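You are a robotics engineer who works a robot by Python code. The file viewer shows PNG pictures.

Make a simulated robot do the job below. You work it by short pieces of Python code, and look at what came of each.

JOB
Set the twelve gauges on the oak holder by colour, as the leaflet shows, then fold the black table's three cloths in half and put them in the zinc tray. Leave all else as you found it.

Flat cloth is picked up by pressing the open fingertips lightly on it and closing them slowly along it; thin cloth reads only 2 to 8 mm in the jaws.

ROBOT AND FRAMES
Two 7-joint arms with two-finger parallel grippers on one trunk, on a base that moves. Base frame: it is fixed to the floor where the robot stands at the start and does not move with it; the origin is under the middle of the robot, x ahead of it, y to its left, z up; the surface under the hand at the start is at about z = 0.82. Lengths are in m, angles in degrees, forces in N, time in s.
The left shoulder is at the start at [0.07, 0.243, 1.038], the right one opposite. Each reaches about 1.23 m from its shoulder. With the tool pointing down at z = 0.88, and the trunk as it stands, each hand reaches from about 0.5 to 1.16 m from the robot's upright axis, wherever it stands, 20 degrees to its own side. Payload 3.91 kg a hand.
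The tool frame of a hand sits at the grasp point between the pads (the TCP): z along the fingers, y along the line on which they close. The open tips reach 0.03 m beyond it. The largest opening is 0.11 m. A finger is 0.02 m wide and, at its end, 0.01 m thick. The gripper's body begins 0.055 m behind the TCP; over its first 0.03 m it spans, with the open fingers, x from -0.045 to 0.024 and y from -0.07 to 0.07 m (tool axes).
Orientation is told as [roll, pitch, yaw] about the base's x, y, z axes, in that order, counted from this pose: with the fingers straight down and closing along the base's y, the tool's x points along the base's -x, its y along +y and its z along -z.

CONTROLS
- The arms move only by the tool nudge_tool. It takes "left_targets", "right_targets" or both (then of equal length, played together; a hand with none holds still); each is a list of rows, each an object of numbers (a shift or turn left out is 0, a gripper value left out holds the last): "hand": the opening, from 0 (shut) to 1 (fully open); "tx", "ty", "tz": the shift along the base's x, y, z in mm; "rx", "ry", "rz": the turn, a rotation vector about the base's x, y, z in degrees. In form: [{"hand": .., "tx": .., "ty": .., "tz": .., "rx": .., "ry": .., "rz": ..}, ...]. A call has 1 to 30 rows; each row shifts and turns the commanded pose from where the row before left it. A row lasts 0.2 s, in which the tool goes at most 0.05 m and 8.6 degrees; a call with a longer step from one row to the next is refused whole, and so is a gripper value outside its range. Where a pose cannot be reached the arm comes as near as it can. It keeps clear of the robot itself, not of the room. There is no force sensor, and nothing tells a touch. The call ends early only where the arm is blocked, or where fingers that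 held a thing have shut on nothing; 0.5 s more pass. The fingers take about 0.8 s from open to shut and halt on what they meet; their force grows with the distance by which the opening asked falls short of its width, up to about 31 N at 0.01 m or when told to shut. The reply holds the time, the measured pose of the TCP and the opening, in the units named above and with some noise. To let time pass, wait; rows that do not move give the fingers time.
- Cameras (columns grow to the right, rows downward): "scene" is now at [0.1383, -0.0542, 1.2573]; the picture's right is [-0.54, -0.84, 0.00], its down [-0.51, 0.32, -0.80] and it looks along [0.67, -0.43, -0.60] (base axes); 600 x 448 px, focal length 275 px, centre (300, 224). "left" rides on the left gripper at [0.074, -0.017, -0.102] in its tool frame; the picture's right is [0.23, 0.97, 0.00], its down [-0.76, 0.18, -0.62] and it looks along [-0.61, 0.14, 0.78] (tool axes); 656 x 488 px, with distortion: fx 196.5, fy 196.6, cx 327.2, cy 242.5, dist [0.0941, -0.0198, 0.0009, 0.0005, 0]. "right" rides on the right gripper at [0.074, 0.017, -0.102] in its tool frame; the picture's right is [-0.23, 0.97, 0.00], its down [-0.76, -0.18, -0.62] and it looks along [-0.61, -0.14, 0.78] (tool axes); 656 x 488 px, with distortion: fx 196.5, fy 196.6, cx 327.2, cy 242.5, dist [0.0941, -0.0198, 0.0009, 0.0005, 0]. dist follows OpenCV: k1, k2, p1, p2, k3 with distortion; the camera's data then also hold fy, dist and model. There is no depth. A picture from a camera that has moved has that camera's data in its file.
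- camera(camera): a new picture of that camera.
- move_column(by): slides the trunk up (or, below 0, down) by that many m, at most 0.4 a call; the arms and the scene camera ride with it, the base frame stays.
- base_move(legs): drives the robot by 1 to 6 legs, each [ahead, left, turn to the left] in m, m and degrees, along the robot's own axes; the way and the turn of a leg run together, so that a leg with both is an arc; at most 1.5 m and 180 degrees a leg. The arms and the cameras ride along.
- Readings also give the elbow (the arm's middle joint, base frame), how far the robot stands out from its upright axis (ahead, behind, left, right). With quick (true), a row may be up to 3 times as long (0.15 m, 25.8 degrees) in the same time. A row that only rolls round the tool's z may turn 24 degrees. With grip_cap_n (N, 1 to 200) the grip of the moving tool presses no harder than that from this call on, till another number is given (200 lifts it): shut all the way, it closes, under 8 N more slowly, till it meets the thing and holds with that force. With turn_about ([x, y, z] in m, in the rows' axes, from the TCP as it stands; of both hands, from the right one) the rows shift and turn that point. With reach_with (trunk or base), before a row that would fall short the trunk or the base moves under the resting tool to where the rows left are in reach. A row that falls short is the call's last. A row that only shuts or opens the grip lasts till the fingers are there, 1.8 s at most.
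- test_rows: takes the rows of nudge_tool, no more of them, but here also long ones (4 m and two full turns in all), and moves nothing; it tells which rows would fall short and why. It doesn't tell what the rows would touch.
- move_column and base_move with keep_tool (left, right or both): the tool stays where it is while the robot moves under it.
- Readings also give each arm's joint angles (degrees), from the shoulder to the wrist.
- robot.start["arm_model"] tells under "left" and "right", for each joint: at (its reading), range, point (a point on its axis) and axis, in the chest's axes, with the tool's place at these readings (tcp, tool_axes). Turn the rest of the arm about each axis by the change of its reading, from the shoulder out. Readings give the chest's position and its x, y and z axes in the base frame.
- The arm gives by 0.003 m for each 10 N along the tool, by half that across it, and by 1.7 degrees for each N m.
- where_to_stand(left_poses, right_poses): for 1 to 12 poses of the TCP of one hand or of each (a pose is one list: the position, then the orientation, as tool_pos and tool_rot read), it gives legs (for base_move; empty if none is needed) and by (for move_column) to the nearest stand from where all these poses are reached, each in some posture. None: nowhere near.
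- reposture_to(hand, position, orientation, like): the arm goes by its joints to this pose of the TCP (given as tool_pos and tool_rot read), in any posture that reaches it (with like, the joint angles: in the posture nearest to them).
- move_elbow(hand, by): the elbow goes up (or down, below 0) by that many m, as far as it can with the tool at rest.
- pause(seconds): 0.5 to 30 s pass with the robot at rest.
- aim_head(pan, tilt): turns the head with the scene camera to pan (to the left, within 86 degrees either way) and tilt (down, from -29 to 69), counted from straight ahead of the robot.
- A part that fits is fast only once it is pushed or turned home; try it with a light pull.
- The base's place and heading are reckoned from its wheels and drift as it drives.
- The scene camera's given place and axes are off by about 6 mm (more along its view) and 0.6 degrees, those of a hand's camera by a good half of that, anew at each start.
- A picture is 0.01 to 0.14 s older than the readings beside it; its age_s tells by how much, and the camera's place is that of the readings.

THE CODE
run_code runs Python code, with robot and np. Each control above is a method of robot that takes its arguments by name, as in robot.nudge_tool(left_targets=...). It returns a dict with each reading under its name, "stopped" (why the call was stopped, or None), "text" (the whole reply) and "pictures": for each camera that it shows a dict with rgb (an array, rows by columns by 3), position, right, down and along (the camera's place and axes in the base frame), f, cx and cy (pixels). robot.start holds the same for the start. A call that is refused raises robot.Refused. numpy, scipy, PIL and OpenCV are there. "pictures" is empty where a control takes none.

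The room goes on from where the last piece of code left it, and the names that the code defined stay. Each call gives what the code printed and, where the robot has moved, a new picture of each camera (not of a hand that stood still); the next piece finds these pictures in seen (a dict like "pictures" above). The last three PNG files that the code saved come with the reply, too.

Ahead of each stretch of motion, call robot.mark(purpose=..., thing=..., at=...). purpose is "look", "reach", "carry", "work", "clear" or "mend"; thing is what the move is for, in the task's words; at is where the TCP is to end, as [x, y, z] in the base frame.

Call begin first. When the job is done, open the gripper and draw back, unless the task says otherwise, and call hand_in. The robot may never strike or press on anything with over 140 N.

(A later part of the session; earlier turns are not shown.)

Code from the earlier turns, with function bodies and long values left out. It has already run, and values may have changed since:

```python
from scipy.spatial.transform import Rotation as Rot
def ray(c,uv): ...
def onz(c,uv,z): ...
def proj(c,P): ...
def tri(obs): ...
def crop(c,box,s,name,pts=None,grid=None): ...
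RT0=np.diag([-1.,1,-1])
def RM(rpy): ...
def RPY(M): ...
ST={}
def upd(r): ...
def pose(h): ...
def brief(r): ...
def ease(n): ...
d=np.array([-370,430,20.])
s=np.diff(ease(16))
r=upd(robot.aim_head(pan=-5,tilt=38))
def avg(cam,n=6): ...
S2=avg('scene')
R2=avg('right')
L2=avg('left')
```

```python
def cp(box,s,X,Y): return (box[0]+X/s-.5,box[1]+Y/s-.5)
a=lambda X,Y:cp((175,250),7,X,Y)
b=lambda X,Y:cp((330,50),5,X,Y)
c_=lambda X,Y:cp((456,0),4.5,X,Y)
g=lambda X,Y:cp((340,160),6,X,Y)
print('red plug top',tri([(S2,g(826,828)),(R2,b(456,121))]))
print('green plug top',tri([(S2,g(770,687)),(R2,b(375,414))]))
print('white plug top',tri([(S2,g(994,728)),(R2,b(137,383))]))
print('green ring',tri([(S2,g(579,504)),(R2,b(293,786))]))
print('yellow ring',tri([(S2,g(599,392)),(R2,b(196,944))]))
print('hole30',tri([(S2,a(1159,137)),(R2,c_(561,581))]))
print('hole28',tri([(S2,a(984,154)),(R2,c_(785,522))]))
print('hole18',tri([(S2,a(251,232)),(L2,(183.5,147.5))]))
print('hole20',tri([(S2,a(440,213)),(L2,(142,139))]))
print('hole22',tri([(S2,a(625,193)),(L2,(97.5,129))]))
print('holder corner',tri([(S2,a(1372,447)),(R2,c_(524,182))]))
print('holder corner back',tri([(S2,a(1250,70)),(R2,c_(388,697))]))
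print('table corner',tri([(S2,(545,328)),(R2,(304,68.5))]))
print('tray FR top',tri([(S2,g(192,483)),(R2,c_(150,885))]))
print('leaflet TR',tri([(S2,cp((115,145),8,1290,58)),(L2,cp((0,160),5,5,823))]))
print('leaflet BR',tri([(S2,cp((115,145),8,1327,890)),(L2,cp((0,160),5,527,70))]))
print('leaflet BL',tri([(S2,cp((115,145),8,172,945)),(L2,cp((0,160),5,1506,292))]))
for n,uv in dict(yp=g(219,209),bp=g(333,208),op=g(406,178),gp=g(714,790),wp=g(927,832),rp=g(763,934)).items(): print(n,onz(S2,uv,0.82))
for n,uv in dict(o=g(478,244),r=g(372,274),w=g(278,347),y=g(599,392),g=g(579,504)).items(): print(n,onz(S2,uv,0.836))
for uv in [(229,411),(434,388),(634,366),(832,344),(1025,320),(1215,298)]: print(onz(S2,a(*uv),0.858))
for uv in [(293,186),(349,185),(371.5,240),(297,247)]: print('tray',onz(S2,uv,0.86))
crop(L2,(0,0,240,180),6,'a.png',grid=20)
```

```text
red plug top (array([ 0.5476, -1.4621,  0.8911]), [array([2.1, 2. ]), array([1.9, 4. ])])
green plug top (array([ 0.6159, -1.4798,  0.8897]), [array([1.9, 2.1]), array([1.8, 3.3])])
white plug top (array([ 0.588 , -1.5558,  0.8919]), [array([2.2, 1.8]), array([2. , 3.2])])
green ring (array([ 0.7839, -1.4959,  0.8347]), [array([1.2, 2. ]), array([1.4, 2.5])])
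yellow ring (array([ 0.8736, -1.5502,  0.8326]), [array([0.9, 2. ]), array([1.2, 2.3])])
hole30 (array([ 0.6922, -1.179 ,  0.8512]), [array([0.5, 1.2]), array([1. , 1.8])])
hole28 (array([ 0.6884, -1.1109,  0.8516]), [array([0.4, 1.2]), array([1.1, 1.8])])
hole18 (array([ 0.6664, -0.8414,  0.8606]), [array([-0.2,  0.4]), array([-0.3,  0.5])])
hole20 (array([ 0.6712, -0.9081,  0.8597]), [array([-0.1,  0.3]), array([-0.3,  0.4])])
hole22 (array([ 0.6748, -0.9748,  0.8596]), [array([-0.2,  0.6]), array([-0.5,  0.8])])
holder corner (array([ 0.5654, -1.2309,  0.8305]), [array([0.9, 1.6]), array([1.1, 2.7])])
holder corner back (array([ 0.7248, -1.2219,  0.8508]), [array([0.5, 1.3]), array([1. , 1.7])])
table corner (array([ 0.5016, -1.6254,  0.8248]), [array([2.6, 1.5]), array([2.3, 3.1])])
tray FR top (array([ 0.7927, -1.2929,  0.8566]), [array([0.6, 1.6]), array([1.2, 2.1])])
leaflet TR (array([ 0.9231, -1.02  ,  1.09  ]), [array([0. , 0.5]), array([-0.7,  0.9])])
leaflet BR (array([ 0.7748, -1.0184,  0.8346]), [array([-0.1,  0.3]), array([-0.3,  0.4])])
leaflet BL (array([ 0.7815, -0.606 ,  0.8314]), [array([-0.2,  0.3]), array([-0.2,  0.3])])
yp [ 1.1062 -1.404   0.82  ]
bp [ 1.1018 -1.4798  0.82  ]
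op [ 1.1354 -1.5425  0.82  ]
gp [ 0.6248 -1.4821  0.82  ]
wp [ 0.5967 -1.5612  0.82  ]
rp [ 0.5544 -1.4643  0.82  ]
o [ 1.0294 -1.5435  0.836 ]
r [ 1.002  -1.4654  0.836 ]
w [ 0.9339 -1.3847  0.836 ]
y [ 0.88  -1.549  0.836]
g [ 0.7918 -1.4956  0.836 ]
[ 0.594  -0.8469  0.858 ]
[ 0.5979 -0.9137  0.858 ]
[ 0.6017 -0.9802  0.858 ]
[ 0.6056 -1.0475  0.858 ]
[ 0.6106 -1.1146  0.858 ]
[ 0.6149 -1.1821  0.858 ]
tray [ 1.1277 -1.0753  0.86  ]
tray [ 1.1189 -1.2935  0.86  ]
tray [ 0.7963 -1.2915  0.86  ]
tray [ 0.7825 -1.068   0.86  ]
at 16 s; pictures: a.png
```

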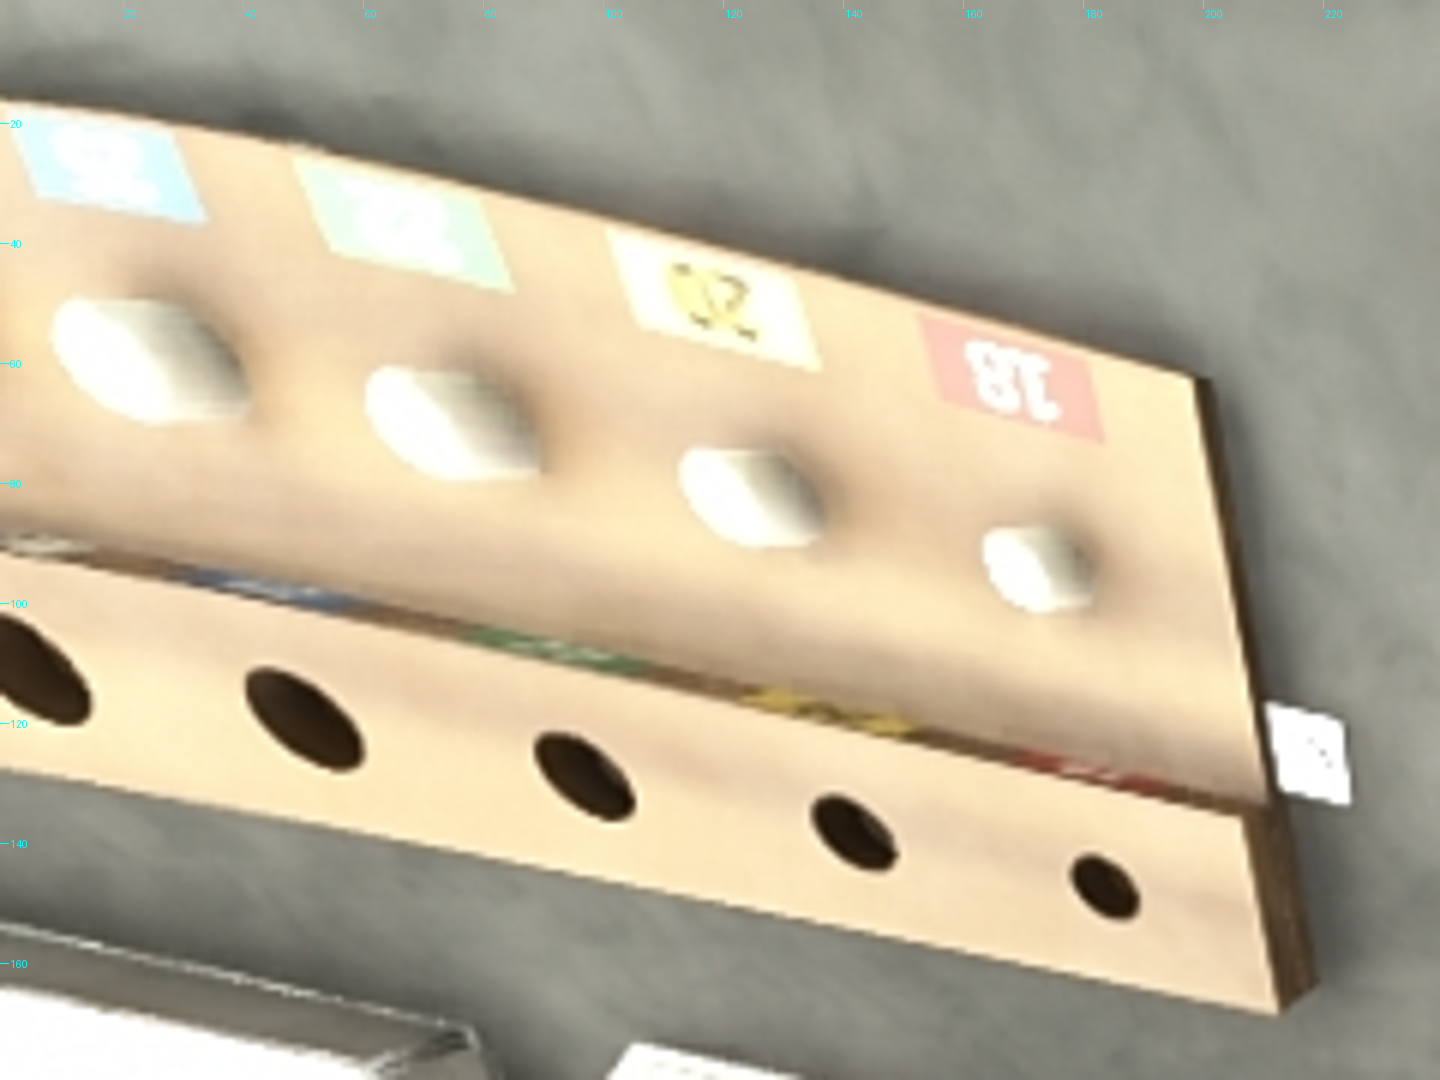

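```python
from scipy.optimize import least_squares
AM=robot.start['arm_model']
def fk(h,q,chest=None):
    m=AM[h];Rm=np.eye(3);t=np.zeros(3);pts=[]
    for i in range(7):
        ax=np.array(m['axis'][i]);ax=ax/np.linalg.norm(ax);pt=np.array(m['point'][i])
        pts.append(Rm@pt+t)
        Ri=Rot.from_rotvec(ax*np.radians(q[i]-m['at'][i])).as_matrix()
        t=Rm@(pt-Ri@pt)+t;Rm=Rm@Ri
    P=Rm@np.array(m['tcp'])+t;T=Rm@np.array(m['tool_axes']).T
    cpos,cax=chest if chest else (np.array(ST['chest position']),np.array(ST['chest axes']).T)
    return cax@P+cpos,cax@T,np.array(pts)@cax.T+cpos
for h in('left','right'):
    P,T,pts=fk(h,ST[h+'_joint angles']);print(P,RPY(T),ST[h+'_tool_pos'],pts[3],ST[h+'_elbow'])
def ik(h,P,T,q0,chest=None,w=2e-4):
    rg=np.array(AM[h]['range']);q0=np.clip(q0,rg[:,0]+.1,rg[:,1]-.1)
    def f(q):
        p_,t_,_=fk(h,q,chest)
        return np.r_[p_-P,0.3*Rot.from_matrix(t_@T.T).as_rotvec(),w*np.radians(q-q0)*10]
    s=least_squares(f,q0,bounds=(rg[:,0],rg[:,1]),x_scale=30)
    return s.x,np.linalg.norm(s.fun[:6])
def chest_at(x,y,hd,z): return (np.array([x,y,z]),Rot.from_euler('z',hd,degrees=True).as_matrix())
tg=dict(hole18=(0.666,-0.841,0.90),peg18=(0.594,-0.847,0.86),peg30=(0.615,-1.18,0.86),rp=(0.55,-1.463,0.89),op=(1.13,-1.54,0.89),opup=(1.13,-1.54,0.98),yp=(1.10,-1.40,0.89),orng=(1.025,-1.543,0.853),br=(1.06,-0.945,0.853))
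q0=np.array(ST['right_joint angles'])
for ch in [(0.058,-1.026,0.7,1.188),(0.058,-1.026,0.7,1.1),(0.12,-1.06,0.7,1.188)]:
    print(ch)
    for n,P in tg.items():
        q,e=ik('right',np.array(P),RM([0,0,0]),q0,chest_at(*ch));print('  ',n,np.round(q),round(e,4),fk('right',q,chest_at(*ch))[2][3])
for n,P in tg.items():
    d=(np.array(P)-ST['right_tool_pos'])*1000
    print(n,robot.test_rows(right_targets=[dict(tx=d[0],ty=d[1],tz=d[2])])['text'])
```

```text
[ 0.5662 -0.5821  1.1774] [-0.2591 -0.4907  0.8761] [0.5751, -0.586, 1.1735] [ 0.2201 -0.2486  1.2217] [0.223, -0.252, 1.224]
[ 0.5828 -1.6061  1.1732] [-0.201  -0.3739  0.7155] [0.5917, -1.6102, 1.1659] [ 0.1712 -1.8033  1.1556] [0.174, -1.807, 1.153]
(0.058, -1.026, 0.7, 1.188)
   hole18 [  55.    7.  -64.  105.   59. -115.   83.] 0.0 [ 0.5767 -1.2939  0.8965]
   peg18 [  50.    9.  -68.  112.   56. -115.   88.] 0.0 [ 0.5481 -1.3069  0.8579]
   peg30 [  35.   40.  -45.  129.   60. -115.   66.] 0.0 [ 0.3995 -1.588   0.856 ]
   rp [  -1.   68.   -3.  133.   71. -102.   42.] 0.0 [ 0.1616 -1.7649  0.9877]
   op [ 80.  19. -39.   9.  42. -87. -12.] 0.007 [ 0.6414 -1.4076  1.1316]
   opup [ 85.  19. -40.  10.  41. -92. -12.] 0.0024 [ 0.6435 -1.4111  1.1748]
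   yp [  67.   22.  -38.   44.   45. -100.    8.] 0.0001 [ 0.6048 -1.4418  1.0197]
   orng [  57.   34.  -34.   55.   48. -101.    4.] 0.0001 [ 0.5292 -1.5486  0.9738]
   br [ 66.  -4. -45.  41.  40. -98.  32.] 0.0001 [ 0.6259 -1.1912  1.0038]
(0.058, -1.026, 0.7, 1.1)
   hole18 [  65.    8.  -65.  106.   70. -115.   89.] 0.0 [ 0.6199 -1.2978  0.8906]
   peg18 [  60.    9.  -68.  114.   68. -115.   95.] 0.0 [ 0.6008 -1.3065  0.8516]
   peg30 [  48.   43.  -49.  131.   73. -115.   74.] 0.0 [ 0.4541 -1.6092  0.8489]
   rp [   7.   71.   -1.  134.   81. -107.   45.] 0.0 [ 0.1864 -1.776   0.9371]
   op [ 84.  19. -40.  10.  41. -92. -12.] 0.0024 [ 0.6435 -1.4111  1.0858]
   opup [ 90.  19. -40.   9.  41. -97. -12.] 0.004 [ 0.6432 -1.4092  1.1344]
   yp [  71.   23.  -38.   46.   46. -106.    9.] 0.0001 [ 0.6141 -1.4485  0.9697]
   orng [  62.   36.  -34.   58.   49. -107.    5.] 0.0001 [ 0.5398 -1.5574  0.9205]
   br [  70.   -3.  -45.   44.   42. -104.   34.] 0.0001 [ 0.6386 -1.199   0.951 ]
(0.12, -1.06, 0.7, 1.188)
   hole18 [  55.    5.  -68.  108.   60. -115.   91.] 0.0 [ 0.6392 -1.3016  0.8958]
   peg18 [  50.    5.  -72.  115.   57. -115.   96.] 0.0 [ 0.6118 -1.3087  0.8574]
   peg30 [  36.   39.  -51.  135.   60. -115.   75.] 0.0 [ 0.467  -1.6169  0.8557]
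   rp [ -10.   68.    3.  141.   71. -102.   47.] 0.0 [ 0.1921 -1.8006  0.9881]
   op [  64.   30.  -36.   47.   46. -101.    3.] 0.0001 [ 0.6342 -1.5407  1.0109]
   opup [  69.   30.  -36.   49.   47. -107.    4.] 0.0001 [ 0.6442 -1.5473  1.0495]
   yp [  59.   27.  -37.   62.   47. -106.   17.] 0.0 [ 0.6266 -1.5163  0.9662]
   orng [  50.   39.  -31.   71.   50. -105.   12.] 0.0 [ 0.5415 -1.6163  0.9361]
   br [  61.   -2.  -47.   55.   40. -103.   40.] 0.0 [ 0.6696 -1.2456  0.9548]
hole18 right hand would fall short: row 1 (row 1: joint 1, 2 at its end (1 is at the shoulder); short by 0.247 m and 0.0 degrees; another posture of the arm reaches the last pose; with reach_with the robot looks for a place from which the rows are in reach)
peg18 right hand would fall short: row 1 (row 1: joint 1, 2 at its end (1 is at the shoulder); short by 0.251 m and 0.0 degrees; another posture of the arm reaches the last pose; with reach_with the robot looks for a place from which the rows are in reach)
peg30 every row is in reach
rp every row is in reach
op right hand would fall short: row 1 (row 1: joint 1, 2 at its end (1 is at the shoulder); short by 0.12 m and 0.0 degrees; the last pose is in reach with the trunk moved by -0.05 m; with reach_with the robot looks for a place from which the rows are in reach)
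opup right hand would fall short: row 1 (row 1: joint 1, 2 at its end (1 is at the shoulder); short by 0.088 m and 0.0 degrees; another posture of the arm reaches the last pose; with reach_with the robot looks for a place from which the rows are in reach)
yp right hand would fall short: row 1 (row 1: joint 1, 2 at its end (1 is at the shoulder); short by 0.11 m and 0.0 degrees; another posture of the arm reaches the last pose; with reach_with the robot looks for a place from which the rows are in reach)
orng right hand would fall short: row 1 (row 1: joint 1, 2 at its end (1 is at the shoulder); short by 0.045 m and 0.0 degrees; another posture of the arm reaches the last pose; with reach_with the robot looks for a place from which the rows are in reach)
br right hand would fall short: row 1 (row 1: joint 1, 2 at its end (1 is at the shoulder); short by 0.328 m and 0.0 degrees; another posture of the arm reaches the last pose; with reach_with the robot looks for a place from which the rows are in reach)
at 16 s; pictures: scene
```

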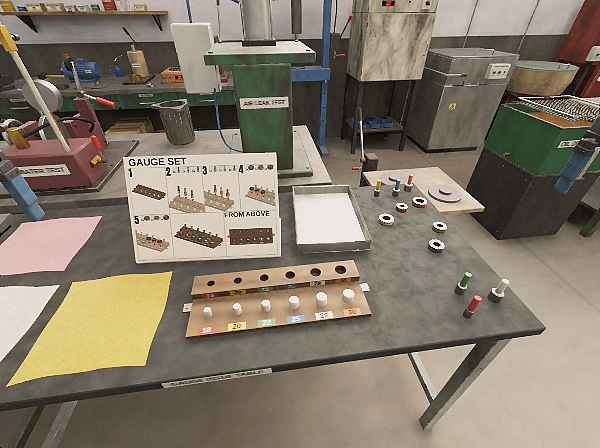

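```python
def ik_elb(h,P,T,q0,chest=None,ez=None,w=1e-4):
    rg=np.array(AM[h]['range']);q0=np.clip(q0,rg[:,0]+.1,rg[:,1]-.1)
    def f(q):
        p_,t_,pts=fk(h,q,chest)
        return np.r_[p_-P,0.3*Rot.from_matrix(t_@T.T).as_rotvec(),w*np.radians(q-q0)*10, 0 if ez is None else 0.02*(pts[3][2]-ez)]
    s=least_squares(f,q0,bounds=(rg[:,0],rg[:,1]),x_scale=30)
    return s.x,np.linalg.norm(s.fun[:6])
q0=np.array([100,50,-88,100,95,-85,50.])
for ch in [(0.10,-1.08,0.7,1.188),(0.11,-1.04,0.7,1.188)]:
    print(ch)
    for n,P in tg.items():
        q,e=ik_elb('right',np.array(P),RM([0,0,0]),q0,chest_at(*ch),1.2);pts=fk('right',q,chest_at(*ch))[2];print('  ',n,np.round(q),round(e,4),pts[3],pts[5])
poses=[list(P)+[0,0,0] for n,P in tg.items() if n!='br']
print(robot.where_to_stand(right_poses=poses)['text'])
```

```text
(0.1, -1.08, 0.7, 1.188)
   hole18 [  91.    6. -102.  104.   89.  -78.   99.] 0.0 [ 0.706  -1.328   1.1983] [ 0.666 -0.841  1.09 ]
   peg18 [  91.    4. -107.  111.   86.  -73.  108.] 0.0 [ 0.7061 -1.3121  1.197 ] [ 0.594 -0.847  1.05 ]
   peg30 [  92.   43. -112.  132.   78.  -74.   91.] 0.0 [ 0.5861 -1.6578  1.1963] [ 0.615 -1.18   1.05 ]
   rp [  93.   85. -111.  140.   77.  -79.   57.] 0.0 [ 0.2534 -1.8523  1.1848] [ 0.55  -1.463  1.08 ]
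   op [  91.   33. -112.   42.  107.  -76.    8.] 0.0 [ 0.6419 -1.5735  1.186 ] [ 1.13 -1.54  1.08]
   opup [ 91.  35. -97.  44.  95. -86.  10.] 0.0 [ 0.6327 -1.59    1.1977] [ 1.13 -1.54  1.17]
   yp [  91.   32. -108.   58.  101.  -76.   25.] 0.0 [ 0.6433 -1.5709  1.1931] [ 1.1  -1.4   1.08]
   orng [  92.   46. -112.   68.   99.  -72.   21.] 0.0 [ 0.5674 -1.6798  1.1927] [ 1.025 -1.543  1.043]
   br [  91.   -1. -116.   48.  109.  -72.   46.] 0.0 [ 0.7037 -1.2661  1.1861] [ 1.06  -0.945  1.043]
(0.11, -1.04, 0.7, 1.188)
   hole18 [  91.   10. -103.  109.   88.  -78.  100.] 0.0 [ 0.7138 -1.3273  1.1983] [ 0.666 -0.841  1.09 ]
   peg18 [  91.    8. -108.  116.   84.  -73.  109.] 0.0 [ 0.7151 -1.3099  1.1969] [ 0.594 -0.847  1.05 ]
   peg30 [  92.   49. -113.  134.   77.  -74.   88.] 0.0 [ 0.5624 -1.6559  1.196 ] [ 0.615 -1.18   1.05 ]
   rp [  85.   90. -102.  139.   78.  -79.   51.] 0.0 [ 0.2126 -1.8183  1.1821] [ 0.55  -1.463  1.08 ]
   op [  91.   35. -112.   42.  107.  -77.    6.] 0.0 [ 0.641  -1.5531  1.1859] [ 1.13 -1.54  1.08]
   opup [ 91.  37. -97.  44.  95. -86.   8.] 0.0 [ 0.6311 -1.5691  1.1976] [ 1.13 -1.54  1.17]
   yp [  91.   35. -108.   59.  100.  -76.   23.] 0.0 [ 0.6385 -1.5572  1.1934] [ 1.1  -1.4   1.08]
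   orng [  92.   49. -112.   68.   99.  -72.   18.] 0.0 [ 0.5611 -1.6571  1.1925] [ 1.025 -1.543  1.043]
   br [  91.    4. -114.   55.  105.  -72.   48.] 0.0 [ 0.7161 -1.2778  1.1898] [ 1.06  -0.945  1.043]
legs: [[0.225, 0.0, 0.0], [0.0, 0.0, 15.0]]
by: 0.2
at 16 s; pictures: scene
```

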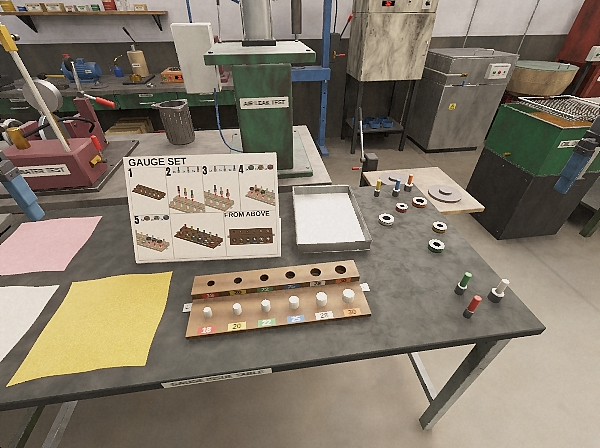

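```python
robot.mark(purpose="reach",thing="red plug gauge",at=[0.55,-1.463,0.888])
r=upd(robot.base_move(legs=[[0.07,0,0]]));brief(r)
V={}
def snap(name,cam='right',n=6):
    rs=[robot.camera(camera=cam) for _ in range(n)]
    ps=[x['pictures'][cam] for x in rs]
    c=dict(ps[-1]); c['rgb']=np.clip(np.mean([q['rgb'].astype(float) for q in ps[1:]],0)+.5,0,255).astype(np.uint8)
    for k in('position','right','down','along'): c[k]=np.mean([q[k] for q in ps],0)
    if cam!='scene':
        c['tcp']=np.mean([x[cam+'_tool_pos'] for x in rs],0);c['rot']=np.mean([x[cam+'_tool_rot'] for x in rs],0);c['w']=np.mean([x[cam+'_width'] for x in rs])
        c['sd']=np.std([x[cam+'_tool_pos'] for x in rs],0)
    upd(rs[-1]);V[name]=c
    return c
c=snap('r0');print(c['tcp'],c['rot'],c['sd'])
snap('s3','scene');snap('l3','left')
r=upd(robot.reposture_to(hand='right',position=[0.555,-1.463,1.01],orientation=[0,0,0],like=[90,85,-100,138,80,-82,52]));brief(r)
c=snap('r1');print(c['tcp'],c['rot'],c['sd'])
```

```text
t 17.0 stopped None
  left [0.644, -0.5854, 1.1759] [0.0, -0.2, 0.9] w 0.1099 q [105.2, 81.6, -83.0, 128.4, 105.6, -105.4, 49.2] elb [0.294, -0.251, 1.223]
  right [0.6614, -1.6094, 1.1678] [0.1, -0.2, 0.7] w 0.1099 q [7.7, 83.9, 17.3, 118.6, 96.8, -114.4, 29.6] elb [0.248, -1.806, 1.148]
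  base [0.1272, -1.0247, 0.7] chest [0.1293, -1.0266, 1.1881]
Traceback (most recent call last):
  File "code11", line 15, in <module>
    c=snap('r0');print(c['tcp'],c['rot'],c['sd'])
  File "code11", line 11, in snap
    c['tcp']=np.mean([x[cam+'_tool_pos'] for x in rs],0);c['rot']=np.mean([x[cam+'_tool_rot'] for x in rs],0);c['w']=np.mean([x[cam+'_width'] for x in rs])
                      ~^^^^^^^^^^^^^^^^^
KeyError: 'right_tool_pos'
at 17 s; pictures: scene, right, left
```

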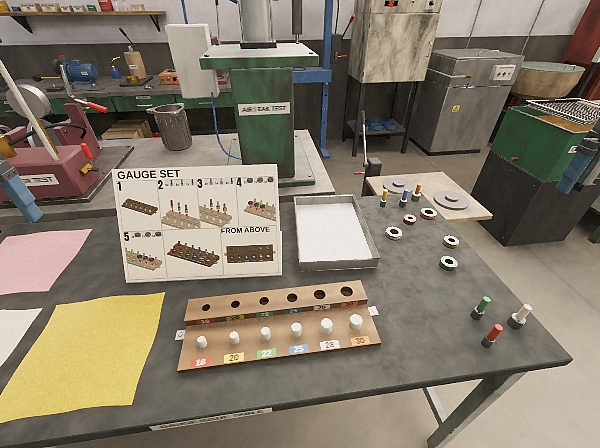

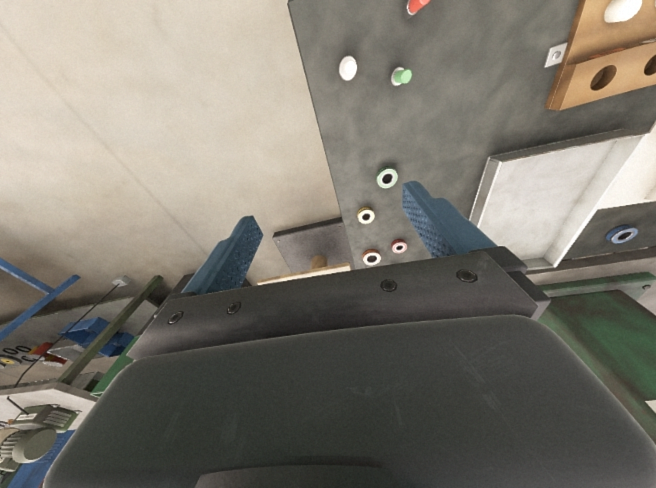

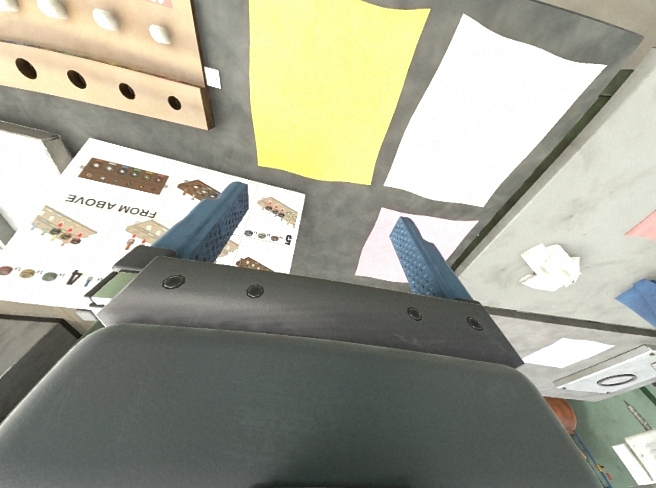

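```python
print(robot.camera(camera='right').keys())
def camM(c): return np.array([c['right'],c['down'],c['along']]).T
MOUNT={}
for h in('left','right'):
    Ms=[];ts=[]
    for rr in (robot.start,r):
        c=rr['pictures'][h];T=RM(rr[h+'_tool_rot']);Ms.append(T.T@camM(c));ts.append(T.T@(c['position']-np.array(rr[h+'_tool_pos'])))
    print(h,Ms,ts)
```

```text
dict_keys(['stopped', 'text', 'taken', 'pictures'])
Traceback (most recent call last):
  File "code12", line 8, in <module>
    c=rr['pictures'][h];T=RM(rr[h+'_tool_rot']);Ms.append(T.T@camM(c));ts.append(T.T@(c['position']-np.array(rr[h+'_tool_pos'])))
      ~~~~~~~~~~~~~~^^^
KeyError: 'left'
at 17 s; pictures: none, as the robot has not moved
```

```python
print(robot.camera(camera='right')['text'], robot.camera(camera='right')['taken'])
MS={'left':[],'right':[]}
def addmount(rr):
    for h in('left','right'):
        if h in rr.get('pictures',{}) and h+'_tool_pos' in rr:
            c=rr['pictures'][h];T=RM(rr[h+'_tool_rot']);MS[h].append((T.T@camM(c),T.T@(c['position']-np.array(rr[h+'_tool_pos']))))
def mount(h):
    return Rot.from_matrix([m[0] for m in MS[h]]).mean().as_matrix(),np.mean([m[1] for m in MS[h]],0)
addmount(robot.start);print(mount('right'),mount('left'))
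def snap(name,cam='right',n=8):
    ps=[robot.camera(camera=cam)['pictures'][cam] for _ in range(n)]
    c=dict(ps[-1]); c['rgb']=np.clip(np.mean([q['rgb'].astype(float) for q in ps[1:]],0)+.5,0,255).astype(np.uint8)
    c['sd']=np.std([q['position'] for q in ps],0);c['sdr']=np.degrees(np.std([q['along'] for q in ps],0))
    c['position']=np.mean([q['position'] for q in ps],0)
    M=Rot.from_matrix([camM(q) for q in ps]).mean().as_matrix();c['right'],c['down'],c['along']=M.T
    if cam!='scene':
        Mm,tm=mount(cam);c['T']=M@Mm.T;c['tcp']=c['position']-c['T']@tm;c['w']=ST[cam+'_width']
    V[name]=c
    return c
c=snap('r0');print(c['tcp'],RPY(c['T']),c['sd'],c['sdr'])
snap('s3','scene');snap('l3','left')
r=upd(robot.reposture_to(hand='right',position=[0.555,-1.463,1.01],orientation=[0,0,0],like=[90,85,-100,138,80,-82,52]));brief(r)
c=snap('r1');print(c['tcp'],RPY(c['T']),c['sd'],c['sdr'])
```

```text
taken 
(array([[-0.2276, -0.7623, -0.6058],
       [ 0.9738, -0.1792, -0.1403],
       [-0.0016, -0.6219,  0.7831]]), array([ 0.0739,  0.0168, -0.1017])) (array([[ 0.2266, -0.7622, -0.6063],
       [ 0.974 ,  0.1759,  0.1429],
       [-0.0023, -0.6229,  0.7823]]), array([ 0.0741, -0.0176, -0.1021]))
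[ 0.6613 -1.6094  1.1679] [ 0.0951 -0.2298  0.6917] [0. 0. 0.] [0. 0. 0.]
t 23.9 stopped None
  left [0.6475, -0.5846, 1.1739] [0.0, 0.1, 0.9] w 0.1099 q [103.9, 81.4, -81.8, 128.2, 105.5, -105.6, 49.2] elb [0.297, -0.252, 1.222]
  right [0.5548, -1.463, 1.01] [0.1, -0.1, 0.3] w 0.1099 q [90.2, 96.0, -88.0, 143.1, 91.6, -91.1, 47.7] elb [0.187, -1.809, 1.19]
  base [0.1271, -1.0247, 0.7] chest [0.1307, -1.0258, 1.1878]
[ 0.5548 -1.4629  1.0101] [ 0.075  -0.1101  0.2553] [0. 0. 0.] [0. 0. 0.]
at 24 s; pictures: scene, right, left
```

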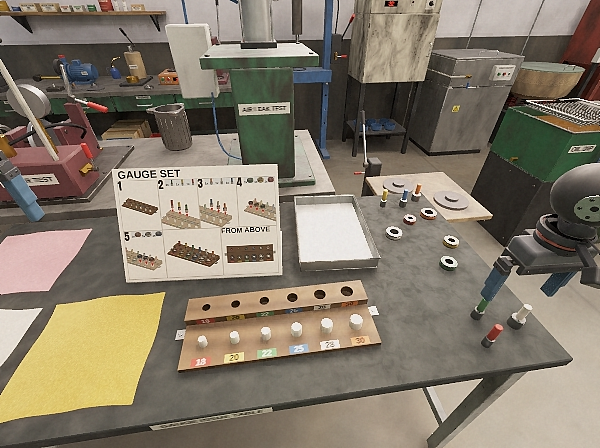

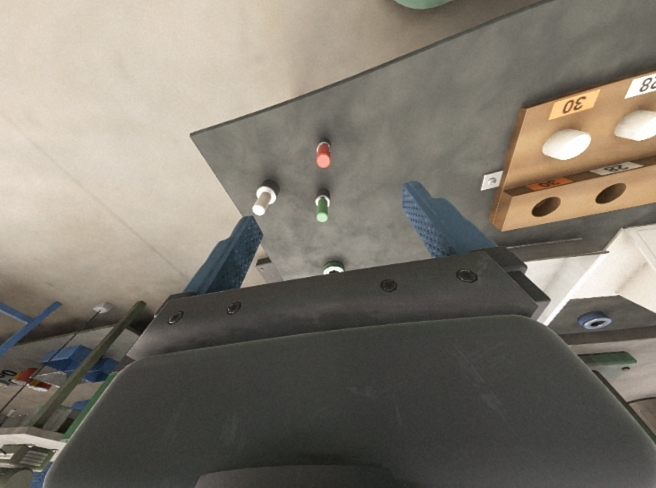

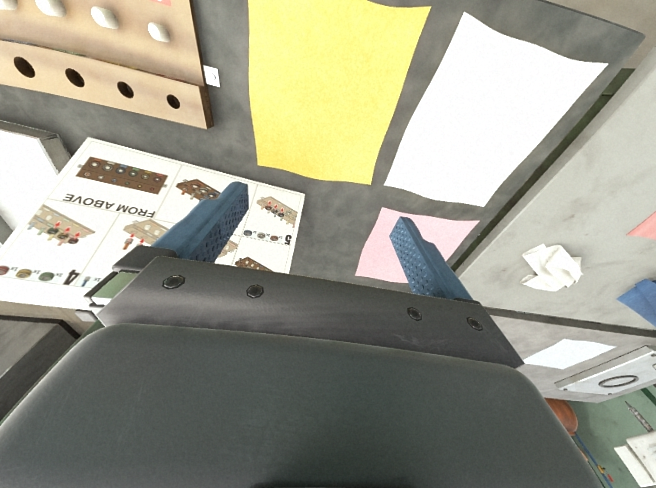

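```python
c=V['r1']
tips=[c['tcp']+c['T']@np.array([x,y,0.03]) for x in(-.01,.01) for y in(-.055,.055)]
crop(c,(230,120,450,280),6,'a.png',pts=proj(c,tips),grid=10)
crop(c,(470,60,656,345),4,'b.png',grid=10)
crop(V['r0'],(330,0,430,275),4.5,'c.png',grid=10)
```

```text
at 24 s; pictures: a.png, b.png, c.png
```

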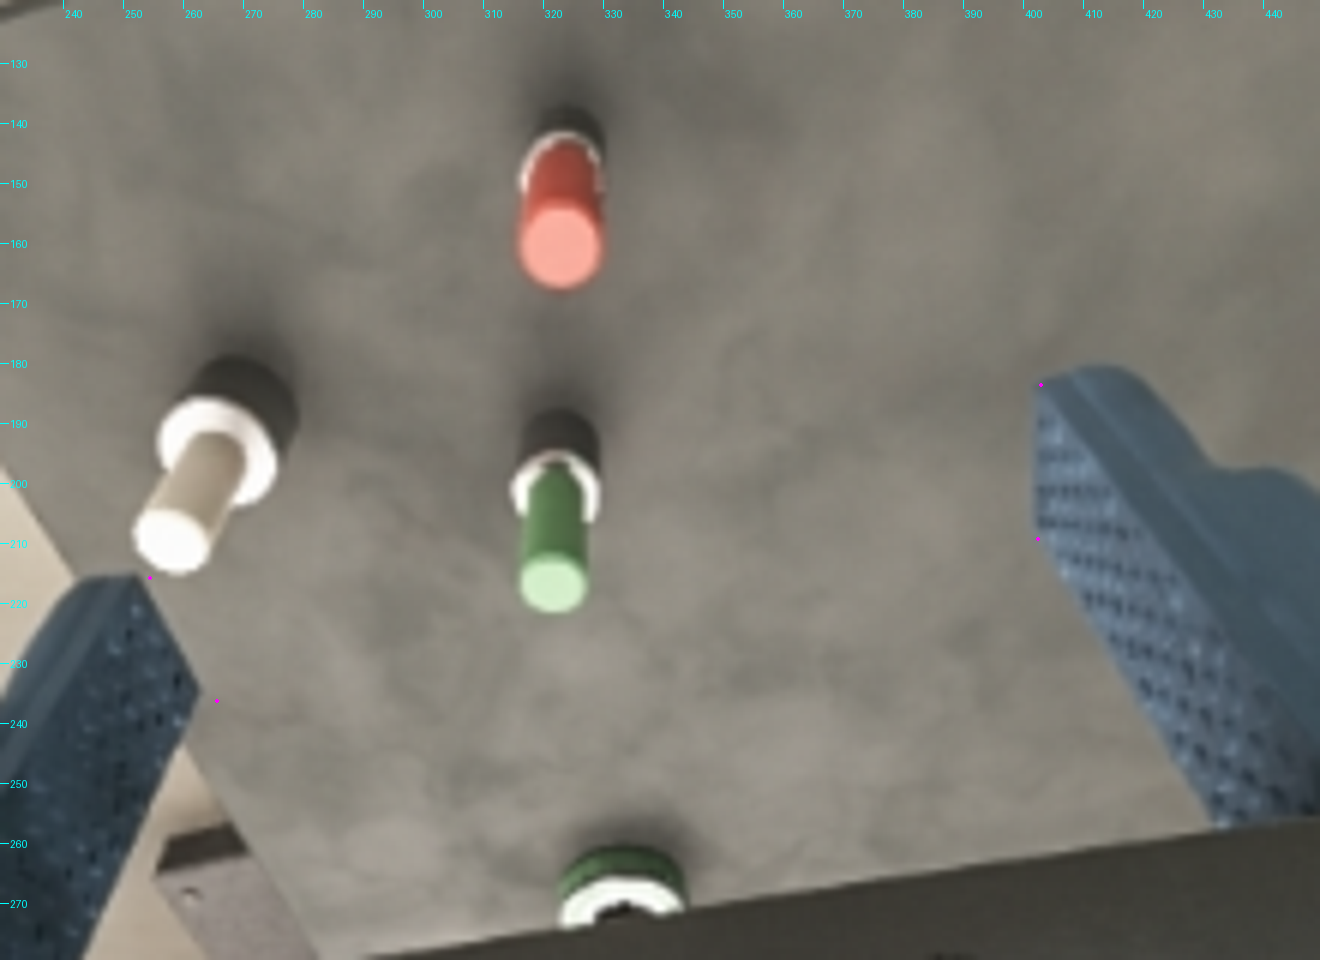

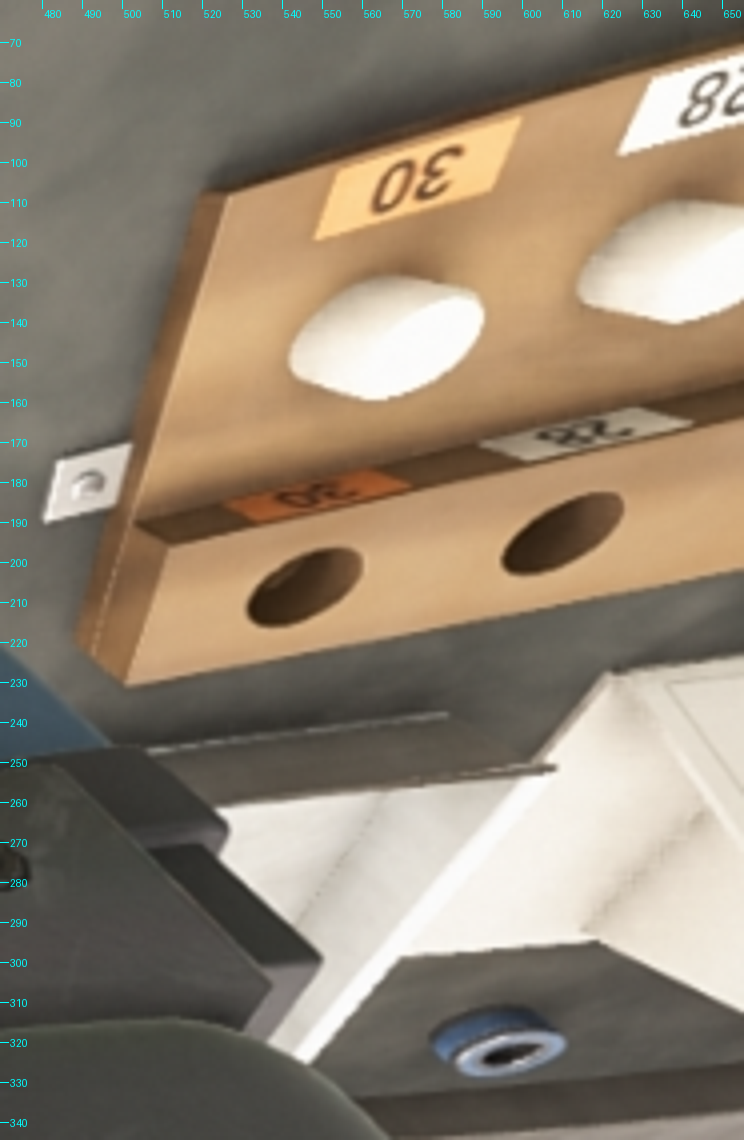

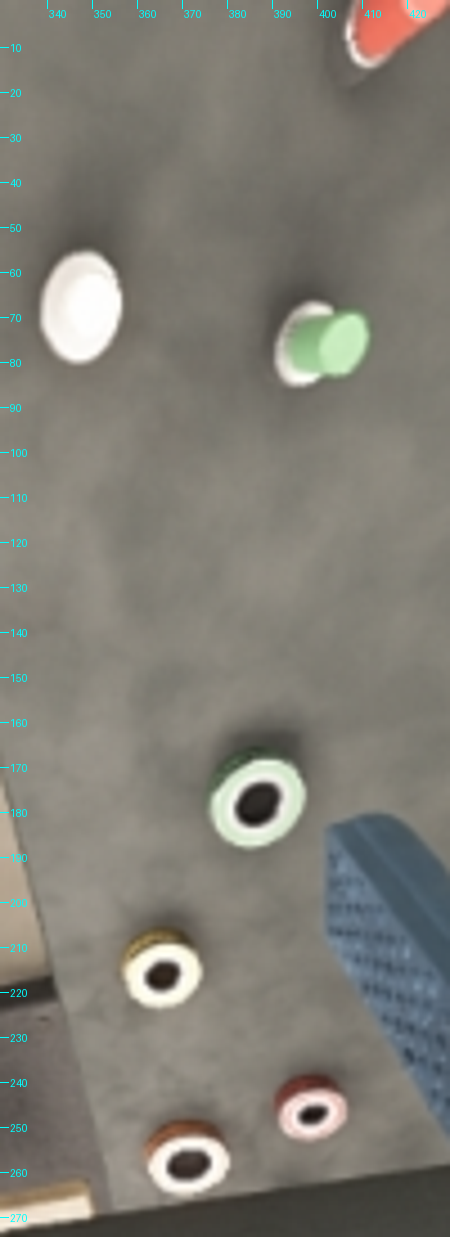

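```python
V['r2']=R2
Mm,tm=mount('right');R2['T']=camM(R2)@Mm.T;R2['tcp']=R2['position']-R2['T']@tm
OBS=[]  # (view, landmark, uv)
def ob(v,box,s,**k):
    for n,(X,Y) in k.items(): OBS.append((v,n,np.array(cp(box,s,X,Y))))
ob('r2',(330,50),5,rp=(456,121),gp=(375,414),wp=(137,383),gr=(293,786),yr=(196,944))
ob('r2',(456,0),4.5,h30=(561,581),h28=(785,522),cF=(524,182),cB=(388,697),br=(692,1158),scr=(369,492))
ob('r1',(230,120),6,rp=(560,247),gp=(553,584),wp=(171,540))
ob('r1',(470,60),4,h30=(305,587),h28=(563,533),cF=(229,193),cB=(125,686),br=(511,1053),scr=(88,485))
ob('r0',(330,0),4.5,gp=(343,344),gr=(258,802),yr=(162,975),rr=(313,1113),orr=(189,1164))
def corr(c,x):
    d=dict(c);M=camM(c);M2=M@Rot.from_rotvec(x[3:6]).as_matrix()
    d['position']=c['position']+c['T']@x[:3];d['right'],d['down'],d['along']=M2.T
    return d
FING=[((-.01,.055,.03),cp((230,120),6,1035,533)),((.01,.055,.03),cp((230,120),6,1036,384)),((.01,-.055,.03),cp((230,120),6,135,574)),((-.01,-.055,.03),cp((230,120),6,200,690))]
def bundle(pr=0.0004,prr=0.0012,verbose=True):
    names=[n for n in dict.fromkeys(o[1] for o in OBS) if sum(o[1]==n for o in OBS)>1]
    vs=list(dict.fromkeys(o[0] for o in OBS))
    L0=np.array([tri([(V[v],uv) for v,m,uv in OBS if m==n])[0] for n in names])
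    def f(x):
        X=x[:6];dv=x[6:6+6*len(vs)].reshape(-1,6);L=x[6+6*len(vs):].reshape(-1,3);res=[X[:3]/0.0025,X[3:]/0.005]
        cs={}
        for i,v in enumerate(vs):
            cs[v]=corr(corr(V[v],X),dv[i]);k=4 if v=='r2' else 1
            res+=[dv[i,:3]/(pr*k),dv[i,3:]/prr]
        for v,n,uv in OBS:
            if n in names: res.append((proj(cs[v],L[names.index(n)])-uv)/0.25)
        c=corr(V['r1'],X)
        for P,uv in FING: res.append((proj(c,c['tcp']+c['T']@np.array(P))-uv)/0.7)
        return np.concatenate(res)
    s=least_squares(f,np.r_[np.zeros(6+6*len(vs)),L0.ravel()],x_scale=1e-3)
    X=s.x[:6];L=dict(zip(names,s.x[6+6*len(vs):].reshape(-1,3)))
    if verbose:
        print('cost',s.cost,len(s.fun),'X mm',X[:3]*1e3,'deg',np.degrees(X[3:]))
        sd=np.sqrt(np.diag(np.linalg.inv(s.jac.T@s.jac)));print('sd',sd[:3]*1e3,np.degrees(sd[3:6]))
        for n in names: print(' ',n,L[n])
        print(s.fun[-8:]*.7)
    return X,L
XR,LM=bundle()
```

```text
cost 5.463581317985922 78 X mm [-1.4065  0.7163  0.9487] deg [-0.0329  0.1072 -0.2378]
sd [0.6628 0.7225 0.6775] [0.229  0.2427 0.1441]
  rp [ 0.5443 -1.4643  0.8884]
  gp [ 0.6123 -1.4821  0.8871]
  wp [ 0.5849 -1.5583  0.887 ]
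  gr [ 0.7747 -1.499   0.8394]
  yr [ 0.8664 -1.5515  0.8321]
  h30 [ 0.6891 -1.181   0.8496]
  h28 [ 0.685  -1.1133  0.8499]
  cF [ 0.5625 -1.2312  0.826 ]
  cB [ 0.72   -1.2265  0.8519]
  br [ 1.0577 -0.9427  0.8385]
  scr [ 0.6472 -1.2411  0.8233]
[-0.3463  0.3258 -0.0517 -0.7114 -0.0288 -0.4609  0.536   1.0327]
at 24 s; pictures: none, as the robot has not moved
```

```python
from scipy.spatial.transform import Slerp
CMD={h:[*pose(h),1.0] for h in('left','right')}
CMD['right']=[np.array([0.555,-1.463,1.01]),RM([0,0,0]),1.0]
def dense(P,rad):
    # polyline with rounded corners; returns points and waypoint parameter
    pts=[P[0]];u=[0.]
    def seg(a,b,ua,ub):
        for t in np.linspace(0,1,41)[1:]: pts.append(a+(b-a)*t);u.append(ua+(ub-ua)*t)
    cur=P[0];cu=0.
    for i in range(1,len(P)-1):
        l1=np.linalg.norm(P[i]-P[i-1]);l2=np.linalg.norm(P[i+1]-P[i]);rr=rad[i-1] if np.ndim(rad) else rad
        f1=min(rr/max(l1,1e-9),0.5 if i>1 else 0.95);f2=min(rr/max(l2,1e-9),0.5 if i<len(P)-2 else 0.95)
        A=P[i]+(P[i-1]-P[i])*f1;B=P[i]+(P[i+1]-P[i])*f2
        seg(cur,A,cu,i-f1)
        for t in np.linspace(0,1,41)[1:]:
            pts.append((1-t)**2*A+2*t*(1-t)*P[i]+t*t*B);u.append((1-t)**2*(i-f1)+2*t*(1-t)*i+t*t*(i+f2))
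        cur=B;cu=i+f2
    seg(cur,P[-1],cu,len(P)-1.)
    return np.array(pts),np.array(u)
def plan(h,wps,v=0.044,acc=0.014,rad=0.04,n=None,vend=0.0):
    # wps: list of (pos, rot or None, width m or None)
    P=[CMD[h][0]];Rs=[CMD[h][1]];W=[CMD[h][2]]
    for w in wps:
        w=list(w)+[None]*(3-len(w))
        P.append(np.array(w[0],float));Rs.append(Rs[-1] if w[1] is None else (RM(w[1]) if np.ndim(w[1])==1 else w[1]));W.append(W[-1] if w[2] is None else min(1,w[2]/0.11))
    pts,u=dense(P,rad);sl=Slerp(np.arange(len(P)),Rot.from_matrix(Rs));u=np.clip(u,0,len(P)-1);rs=sl(u)
    ds=np.maximum(np.linalg.norm(np.diff(pts,axis=0),axis=1),(rs[1:]*rs[:-1].inv()).magnitude()*0.05/np.radians(8.4))+1e-9
    s=np.r_[0,np.cumsum(ds)];Ls=s[-1]
    ss=np.linspace(0,Ls,2001);sm=(ss[1:]+ss[:-1])/2;vv=np.minimum(v,np.minimum(np.sqrt(2*acc*sm),np.sqrt(2*acc*(Ls-sm))))
    t=np.r_[0,np.cumsum(np.diff(ss)/vv)];N=n or max(1,int(np.ceil(t[-1])))
    sk=np.interp(np.linspace(0,t[-1],N+1),t,ss);uk=np.interp(sk,s,u);pk=np.stack([np.interp(sk,s,pts[:,i]) for i in range(3)],1);rk=sl(np.clip(uk,0,len(P)-1));wk=np.interp(uk,np.arange(len(P)),W)
    rows=[]
    for i in range(N):
        d=(pk[i+1]-pk[i])*1000;rv=np.degrees((rk[i+1]*rk[i].inv()).as_rotvec())
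        row=dict(tx=d[0],ty=d[1],tz=d[2],rx=rv[0],ry=rv[1],rz=rv[2])
        if abs(wk[i+1]-wk[i])>1e-9: row['hand']=float(np.clip(wk[i+1],0,1))
        rows.append({k:float(x) for k,x in row.items()})
    return rows,[P[-1],Rs[-1],W[-1]]
def send(h,rows,end,test=True,**k):
    if test:
        for i in [0]:
            tx=robot.test_rows(**{h+'_targets':rows[:30]})['text']
            if 'every row is in reach' not in tx: raise RuntimeError(tx)
    for i in range(0,len(rows),30):
        r=upd(robot.nudge_tool(**{h+'_targets':rows[i:i+30]},**k));addmount(r)
        if r['stopped']: print('STOPPED',r['stopped'],r['text']);CMD[h]=[*pose(h),end[2]];raise RuntimeError('stopped')
    CMD[h]=end
    print(h,len(rows),'rows t',r['time_s'],'pos',ST[h+'_tool_pos'],'err mm',np.round((np.array(ST[h+'_tool_pos'])-end[0])*1e3,1),'rot',ST[h+'_tool_rot'],'w',ST[h+'_width'],'q',np.round(ST[h+'_joint angles']),'elb',ST[h+'_elbow'],'chest z',ST['chest position'][2])
    return r
def go(h,wps,test=True,**k):
    rows,end=plan(h,wps,**k);return send(h,rows,end,test)
def grip(h,w,extra=0,**k):
    end=[CMD[h][0],CMD[h][1],w/0.11]
    return send(h,[dict(hand=w/0.11)]+[dict()]*extra,end,False,**k)
rows,end=plan('right',[((0.5443,-1.4643,0.95),None,0.05),((0.5443,-1.4643,0.888),None,0.04)],v=0.03)
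print(len(rows),robot.test_rows(right_targets=rows)['text'])
robot.mark(purpose="reach",thing="red plug gauge",at=[0.5443,-1.4643,0.888])
send('right',rows,end)
c=snap('r3');crop(c,(260,130,400,270),7,'a.png',grid=10)
```

```text
7 every row is in reach
right 7 rows t 25.5 pos [0.5438, -1.4645, 0.8878] err mm [-0.5 -0.2 -0.2] rot [0.1, 0.0, -0.2] w 0.0406 q [ 78.  95. -96. 142.  76. -78.  49.] elb [0.192, -1.809, 1.188] chest z 1.1878
at 26 s; pictures: scene, right, a.png
```

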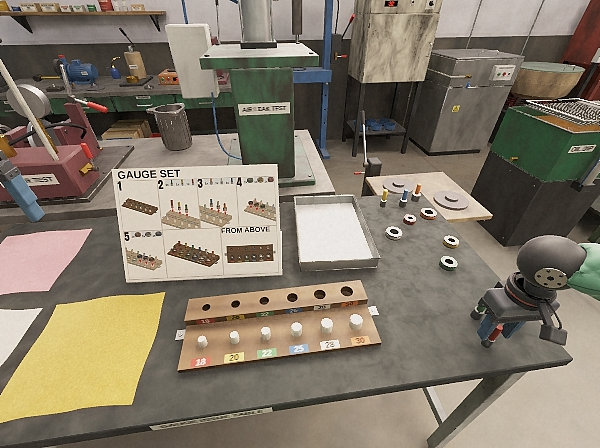

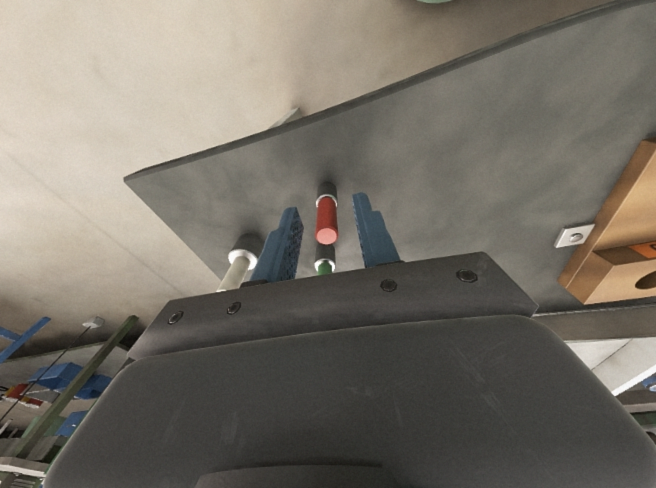

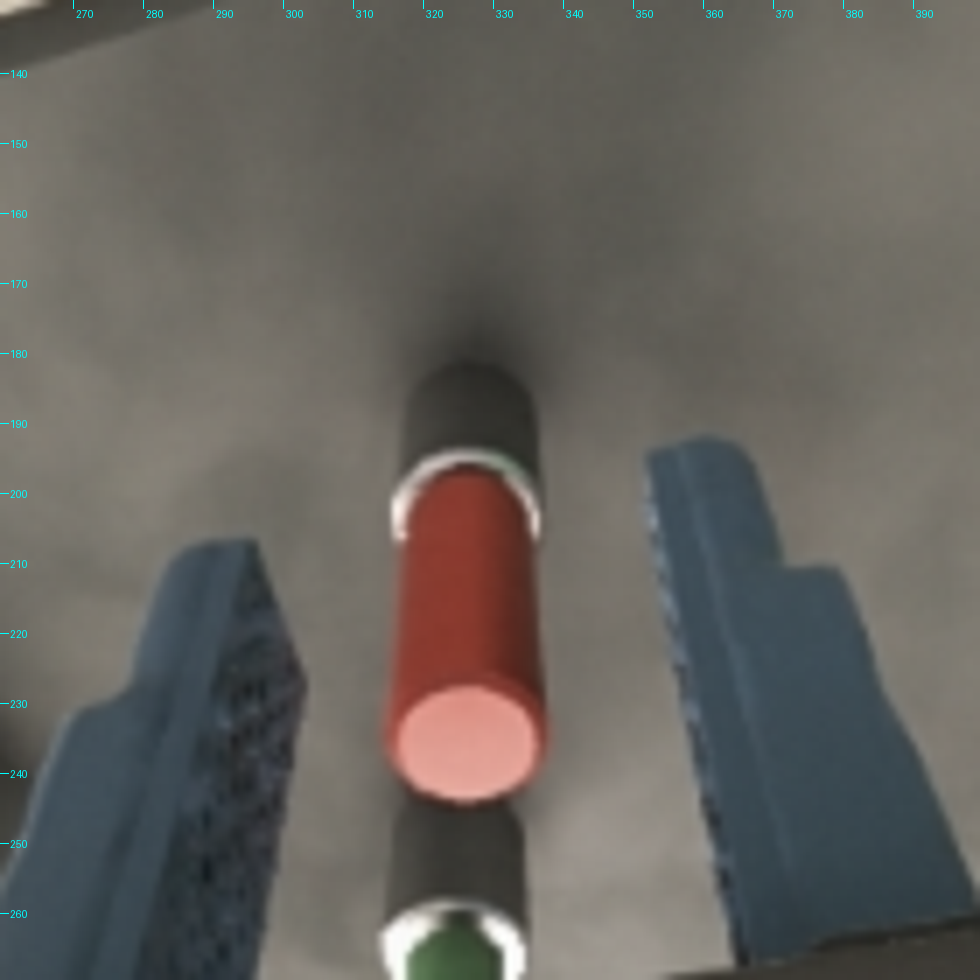

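```python
from scipy.ndimage import map_coordinates,gaussian_filter1d
ob('r3',(260,130),7,rp=(467,743))
crop(V['r3'],(540,130,656,310),6,'b.png',grid=10)
def circ(C,r,a): 
    a=np.radians(a);return np.array(C)+r*np.stack([np.cos(a),np.sin(a),0*a],1)
def edges(c,C,r,angs,sign=0,search=2.5):
    im=c['rgb'].astype(float);p0=proj(c,circ(C,r,angs));pa=proj(c,circ(C,r,angs+1));pb=proj(c,circ(C,r,angs-1));pc=proj(c,C)
    t=pa-pb;nn=np.stack([t[:,1],-t[:,0]],1);nn/=np.linalg.norm(nn,axis=1,keepdims=True);nn*=np.sign(np.sum(nn*(p0-pc),1))[:,None]
    s=np.arange(-search-1,search+1.01,0.1);out=[]
    for p_,n_,a_ in zip(p0,nn,angs):
        q=p_+s[:,None]*n_
        if q.min()<1 or q[:,0].max()>im.shape[1]-2 or q[:,1].max()>im.shape[0]-2: continue
        pr=np.stack([map_coordinates(im[:,:,k],[q[:,1],q[:,0]],order=1) for k in range(3)],1)
        g=gaussian_filter1d(pr,5,axis=0,order=1,mode='nearest')*10
        m=np.linalg.norm(g,axis=1) if sign==0 else sign*(g@[.3,.59,.11])
        i=10+np.argmax(m[10:-10])
        if 10<i<len(s)-11 and m[i]>1.5: out.append((*(p_+s[i]*n_),a_,m[i],*n_))
    return np.array(out)
def cres(c,E,C,r):
    P=onz(c,E[:,:2],C[2]).reshape(-1,3);a=np.degrees(np.arctan2(P[:,1]-C[1],P[:,0]-C[0]))
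    return np.sum((E[:,:2]-proj(c,circ(C,r,a)).reshape(-1,2))*E[:,4:6],1)
def fitc(c,C,r,arc=(0,360),sign=0,free='xyr',search=2.5,it=3):
    C=np.array(C,float);angs=np.concatenate([np.arange(a,b,5.) for a,b in np.array(arc).reshape(-1,2)])
    idx=['xyzr'.index(k) for k in free];x=np.r_[C,r]
    for k in range(it):
        E=edges(c,x[:3],x[3],angs,sign,search if k==0 else min(search,1.5))
        def f(y):
            z=x.copy();z[idx]=y;return cres(c,E,z[:3],z[3])
        s=least_squares(f,x[idx],x_scale=1e-3,loss='soft_l1',f_scale=0.2);x[idx]=s.x
    return x,float(np.sqrt(np.mean(s.fun**2))),E
def cc(n): return corr(V[n],XR)
XR,LM=bundle(verbose=True)
c=cc('r3');P=LM['rp']
x1,e,E1=fitc(c,P,0.0072,sign=-1);print('top',x1,e,len(E1))
x2,e,E2=fitc(c,[*x1[:2],0.841],0.009,arc=(100,260),sign=-1,free='zr');print('headtop',x2,e,len(E2))
x3,e,E3=fitc(c,[*x1[:2],0.819],0.009,arc=(100,260),sign=1,free='zr');print('headbot',x3,e,len(E3))
crop(c,(300,170,355,255),12,'a.png',pts=np.r_[E1[:,:2],E2[:,:2],E3[:,:2]])
robot.mark(purpose="reach",thing="red plug gauge",at=[0.5443,-1.4643,0.888])
grip('right',0)
c=snap('r4');crop(c,(300,170,355,255),12,'c.png',pts=np.r_[E1[:,:2],E2[:,:2],E3[:,:2]])
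```

```text
cost 5.742830209254621 86 X mm [-1.5265  0.8163  0.9038] deg [ 0.0079  0.0657 -0.2539]
sd [0.6344 0.6222 0.6746] [0.2222 0.2064 0.1301]
  rp [ 0.5442 -1.4643  0.8876]
  gp [ 0.6123 -1.4822  0.8866]
  wp [ 0.5848 -1.5585  0.8865]
  gr [ 0.7746 -1.4993  0.839 ]
  yr [ 0.8663 -1.5519  0.8318]
  h30 [ 0.6893 -1.1805  0.8486]
  h28 [ 0.6852 -1.1126  0.8489]
  cF [ 0.5624 -1.2306  0.8249]
  cB [ 0.7203 -1.2261  0.851 ]
  br [ 1.0588 -0.9416  0.8369]
  scr [ 0.6472 -1.2407  0.8223]
[-0.3379  0.3407 -0.0571 -0.7121 -0.0255 -0.4687  0.5368  1.033 ]
top [ 0.5443 -1.4643  0.8876  0.0064] 0.16944074095056988 72
headtop [ 0.5443 -1.4643  0.844   0.0088] 0.2734312358181169 32
headbot [ 0.5443 -1.4643  0.8175  0.0086] 0.2470245033781466 32
right 1 rows t 26.3 pos [0.5438, -1.4645, 0.8879] err mm [-0.5 -0.2 -0.1] rot [0.1, 0.0, -0.2] w 0.0142 q [ 78.  95. -96. 142.  76. -78.  49.] elb [0.192, -1.809, 1.188] chest z 1.1878
at 26 s; pictures: scene, right, b.png, a.png, c.png
```

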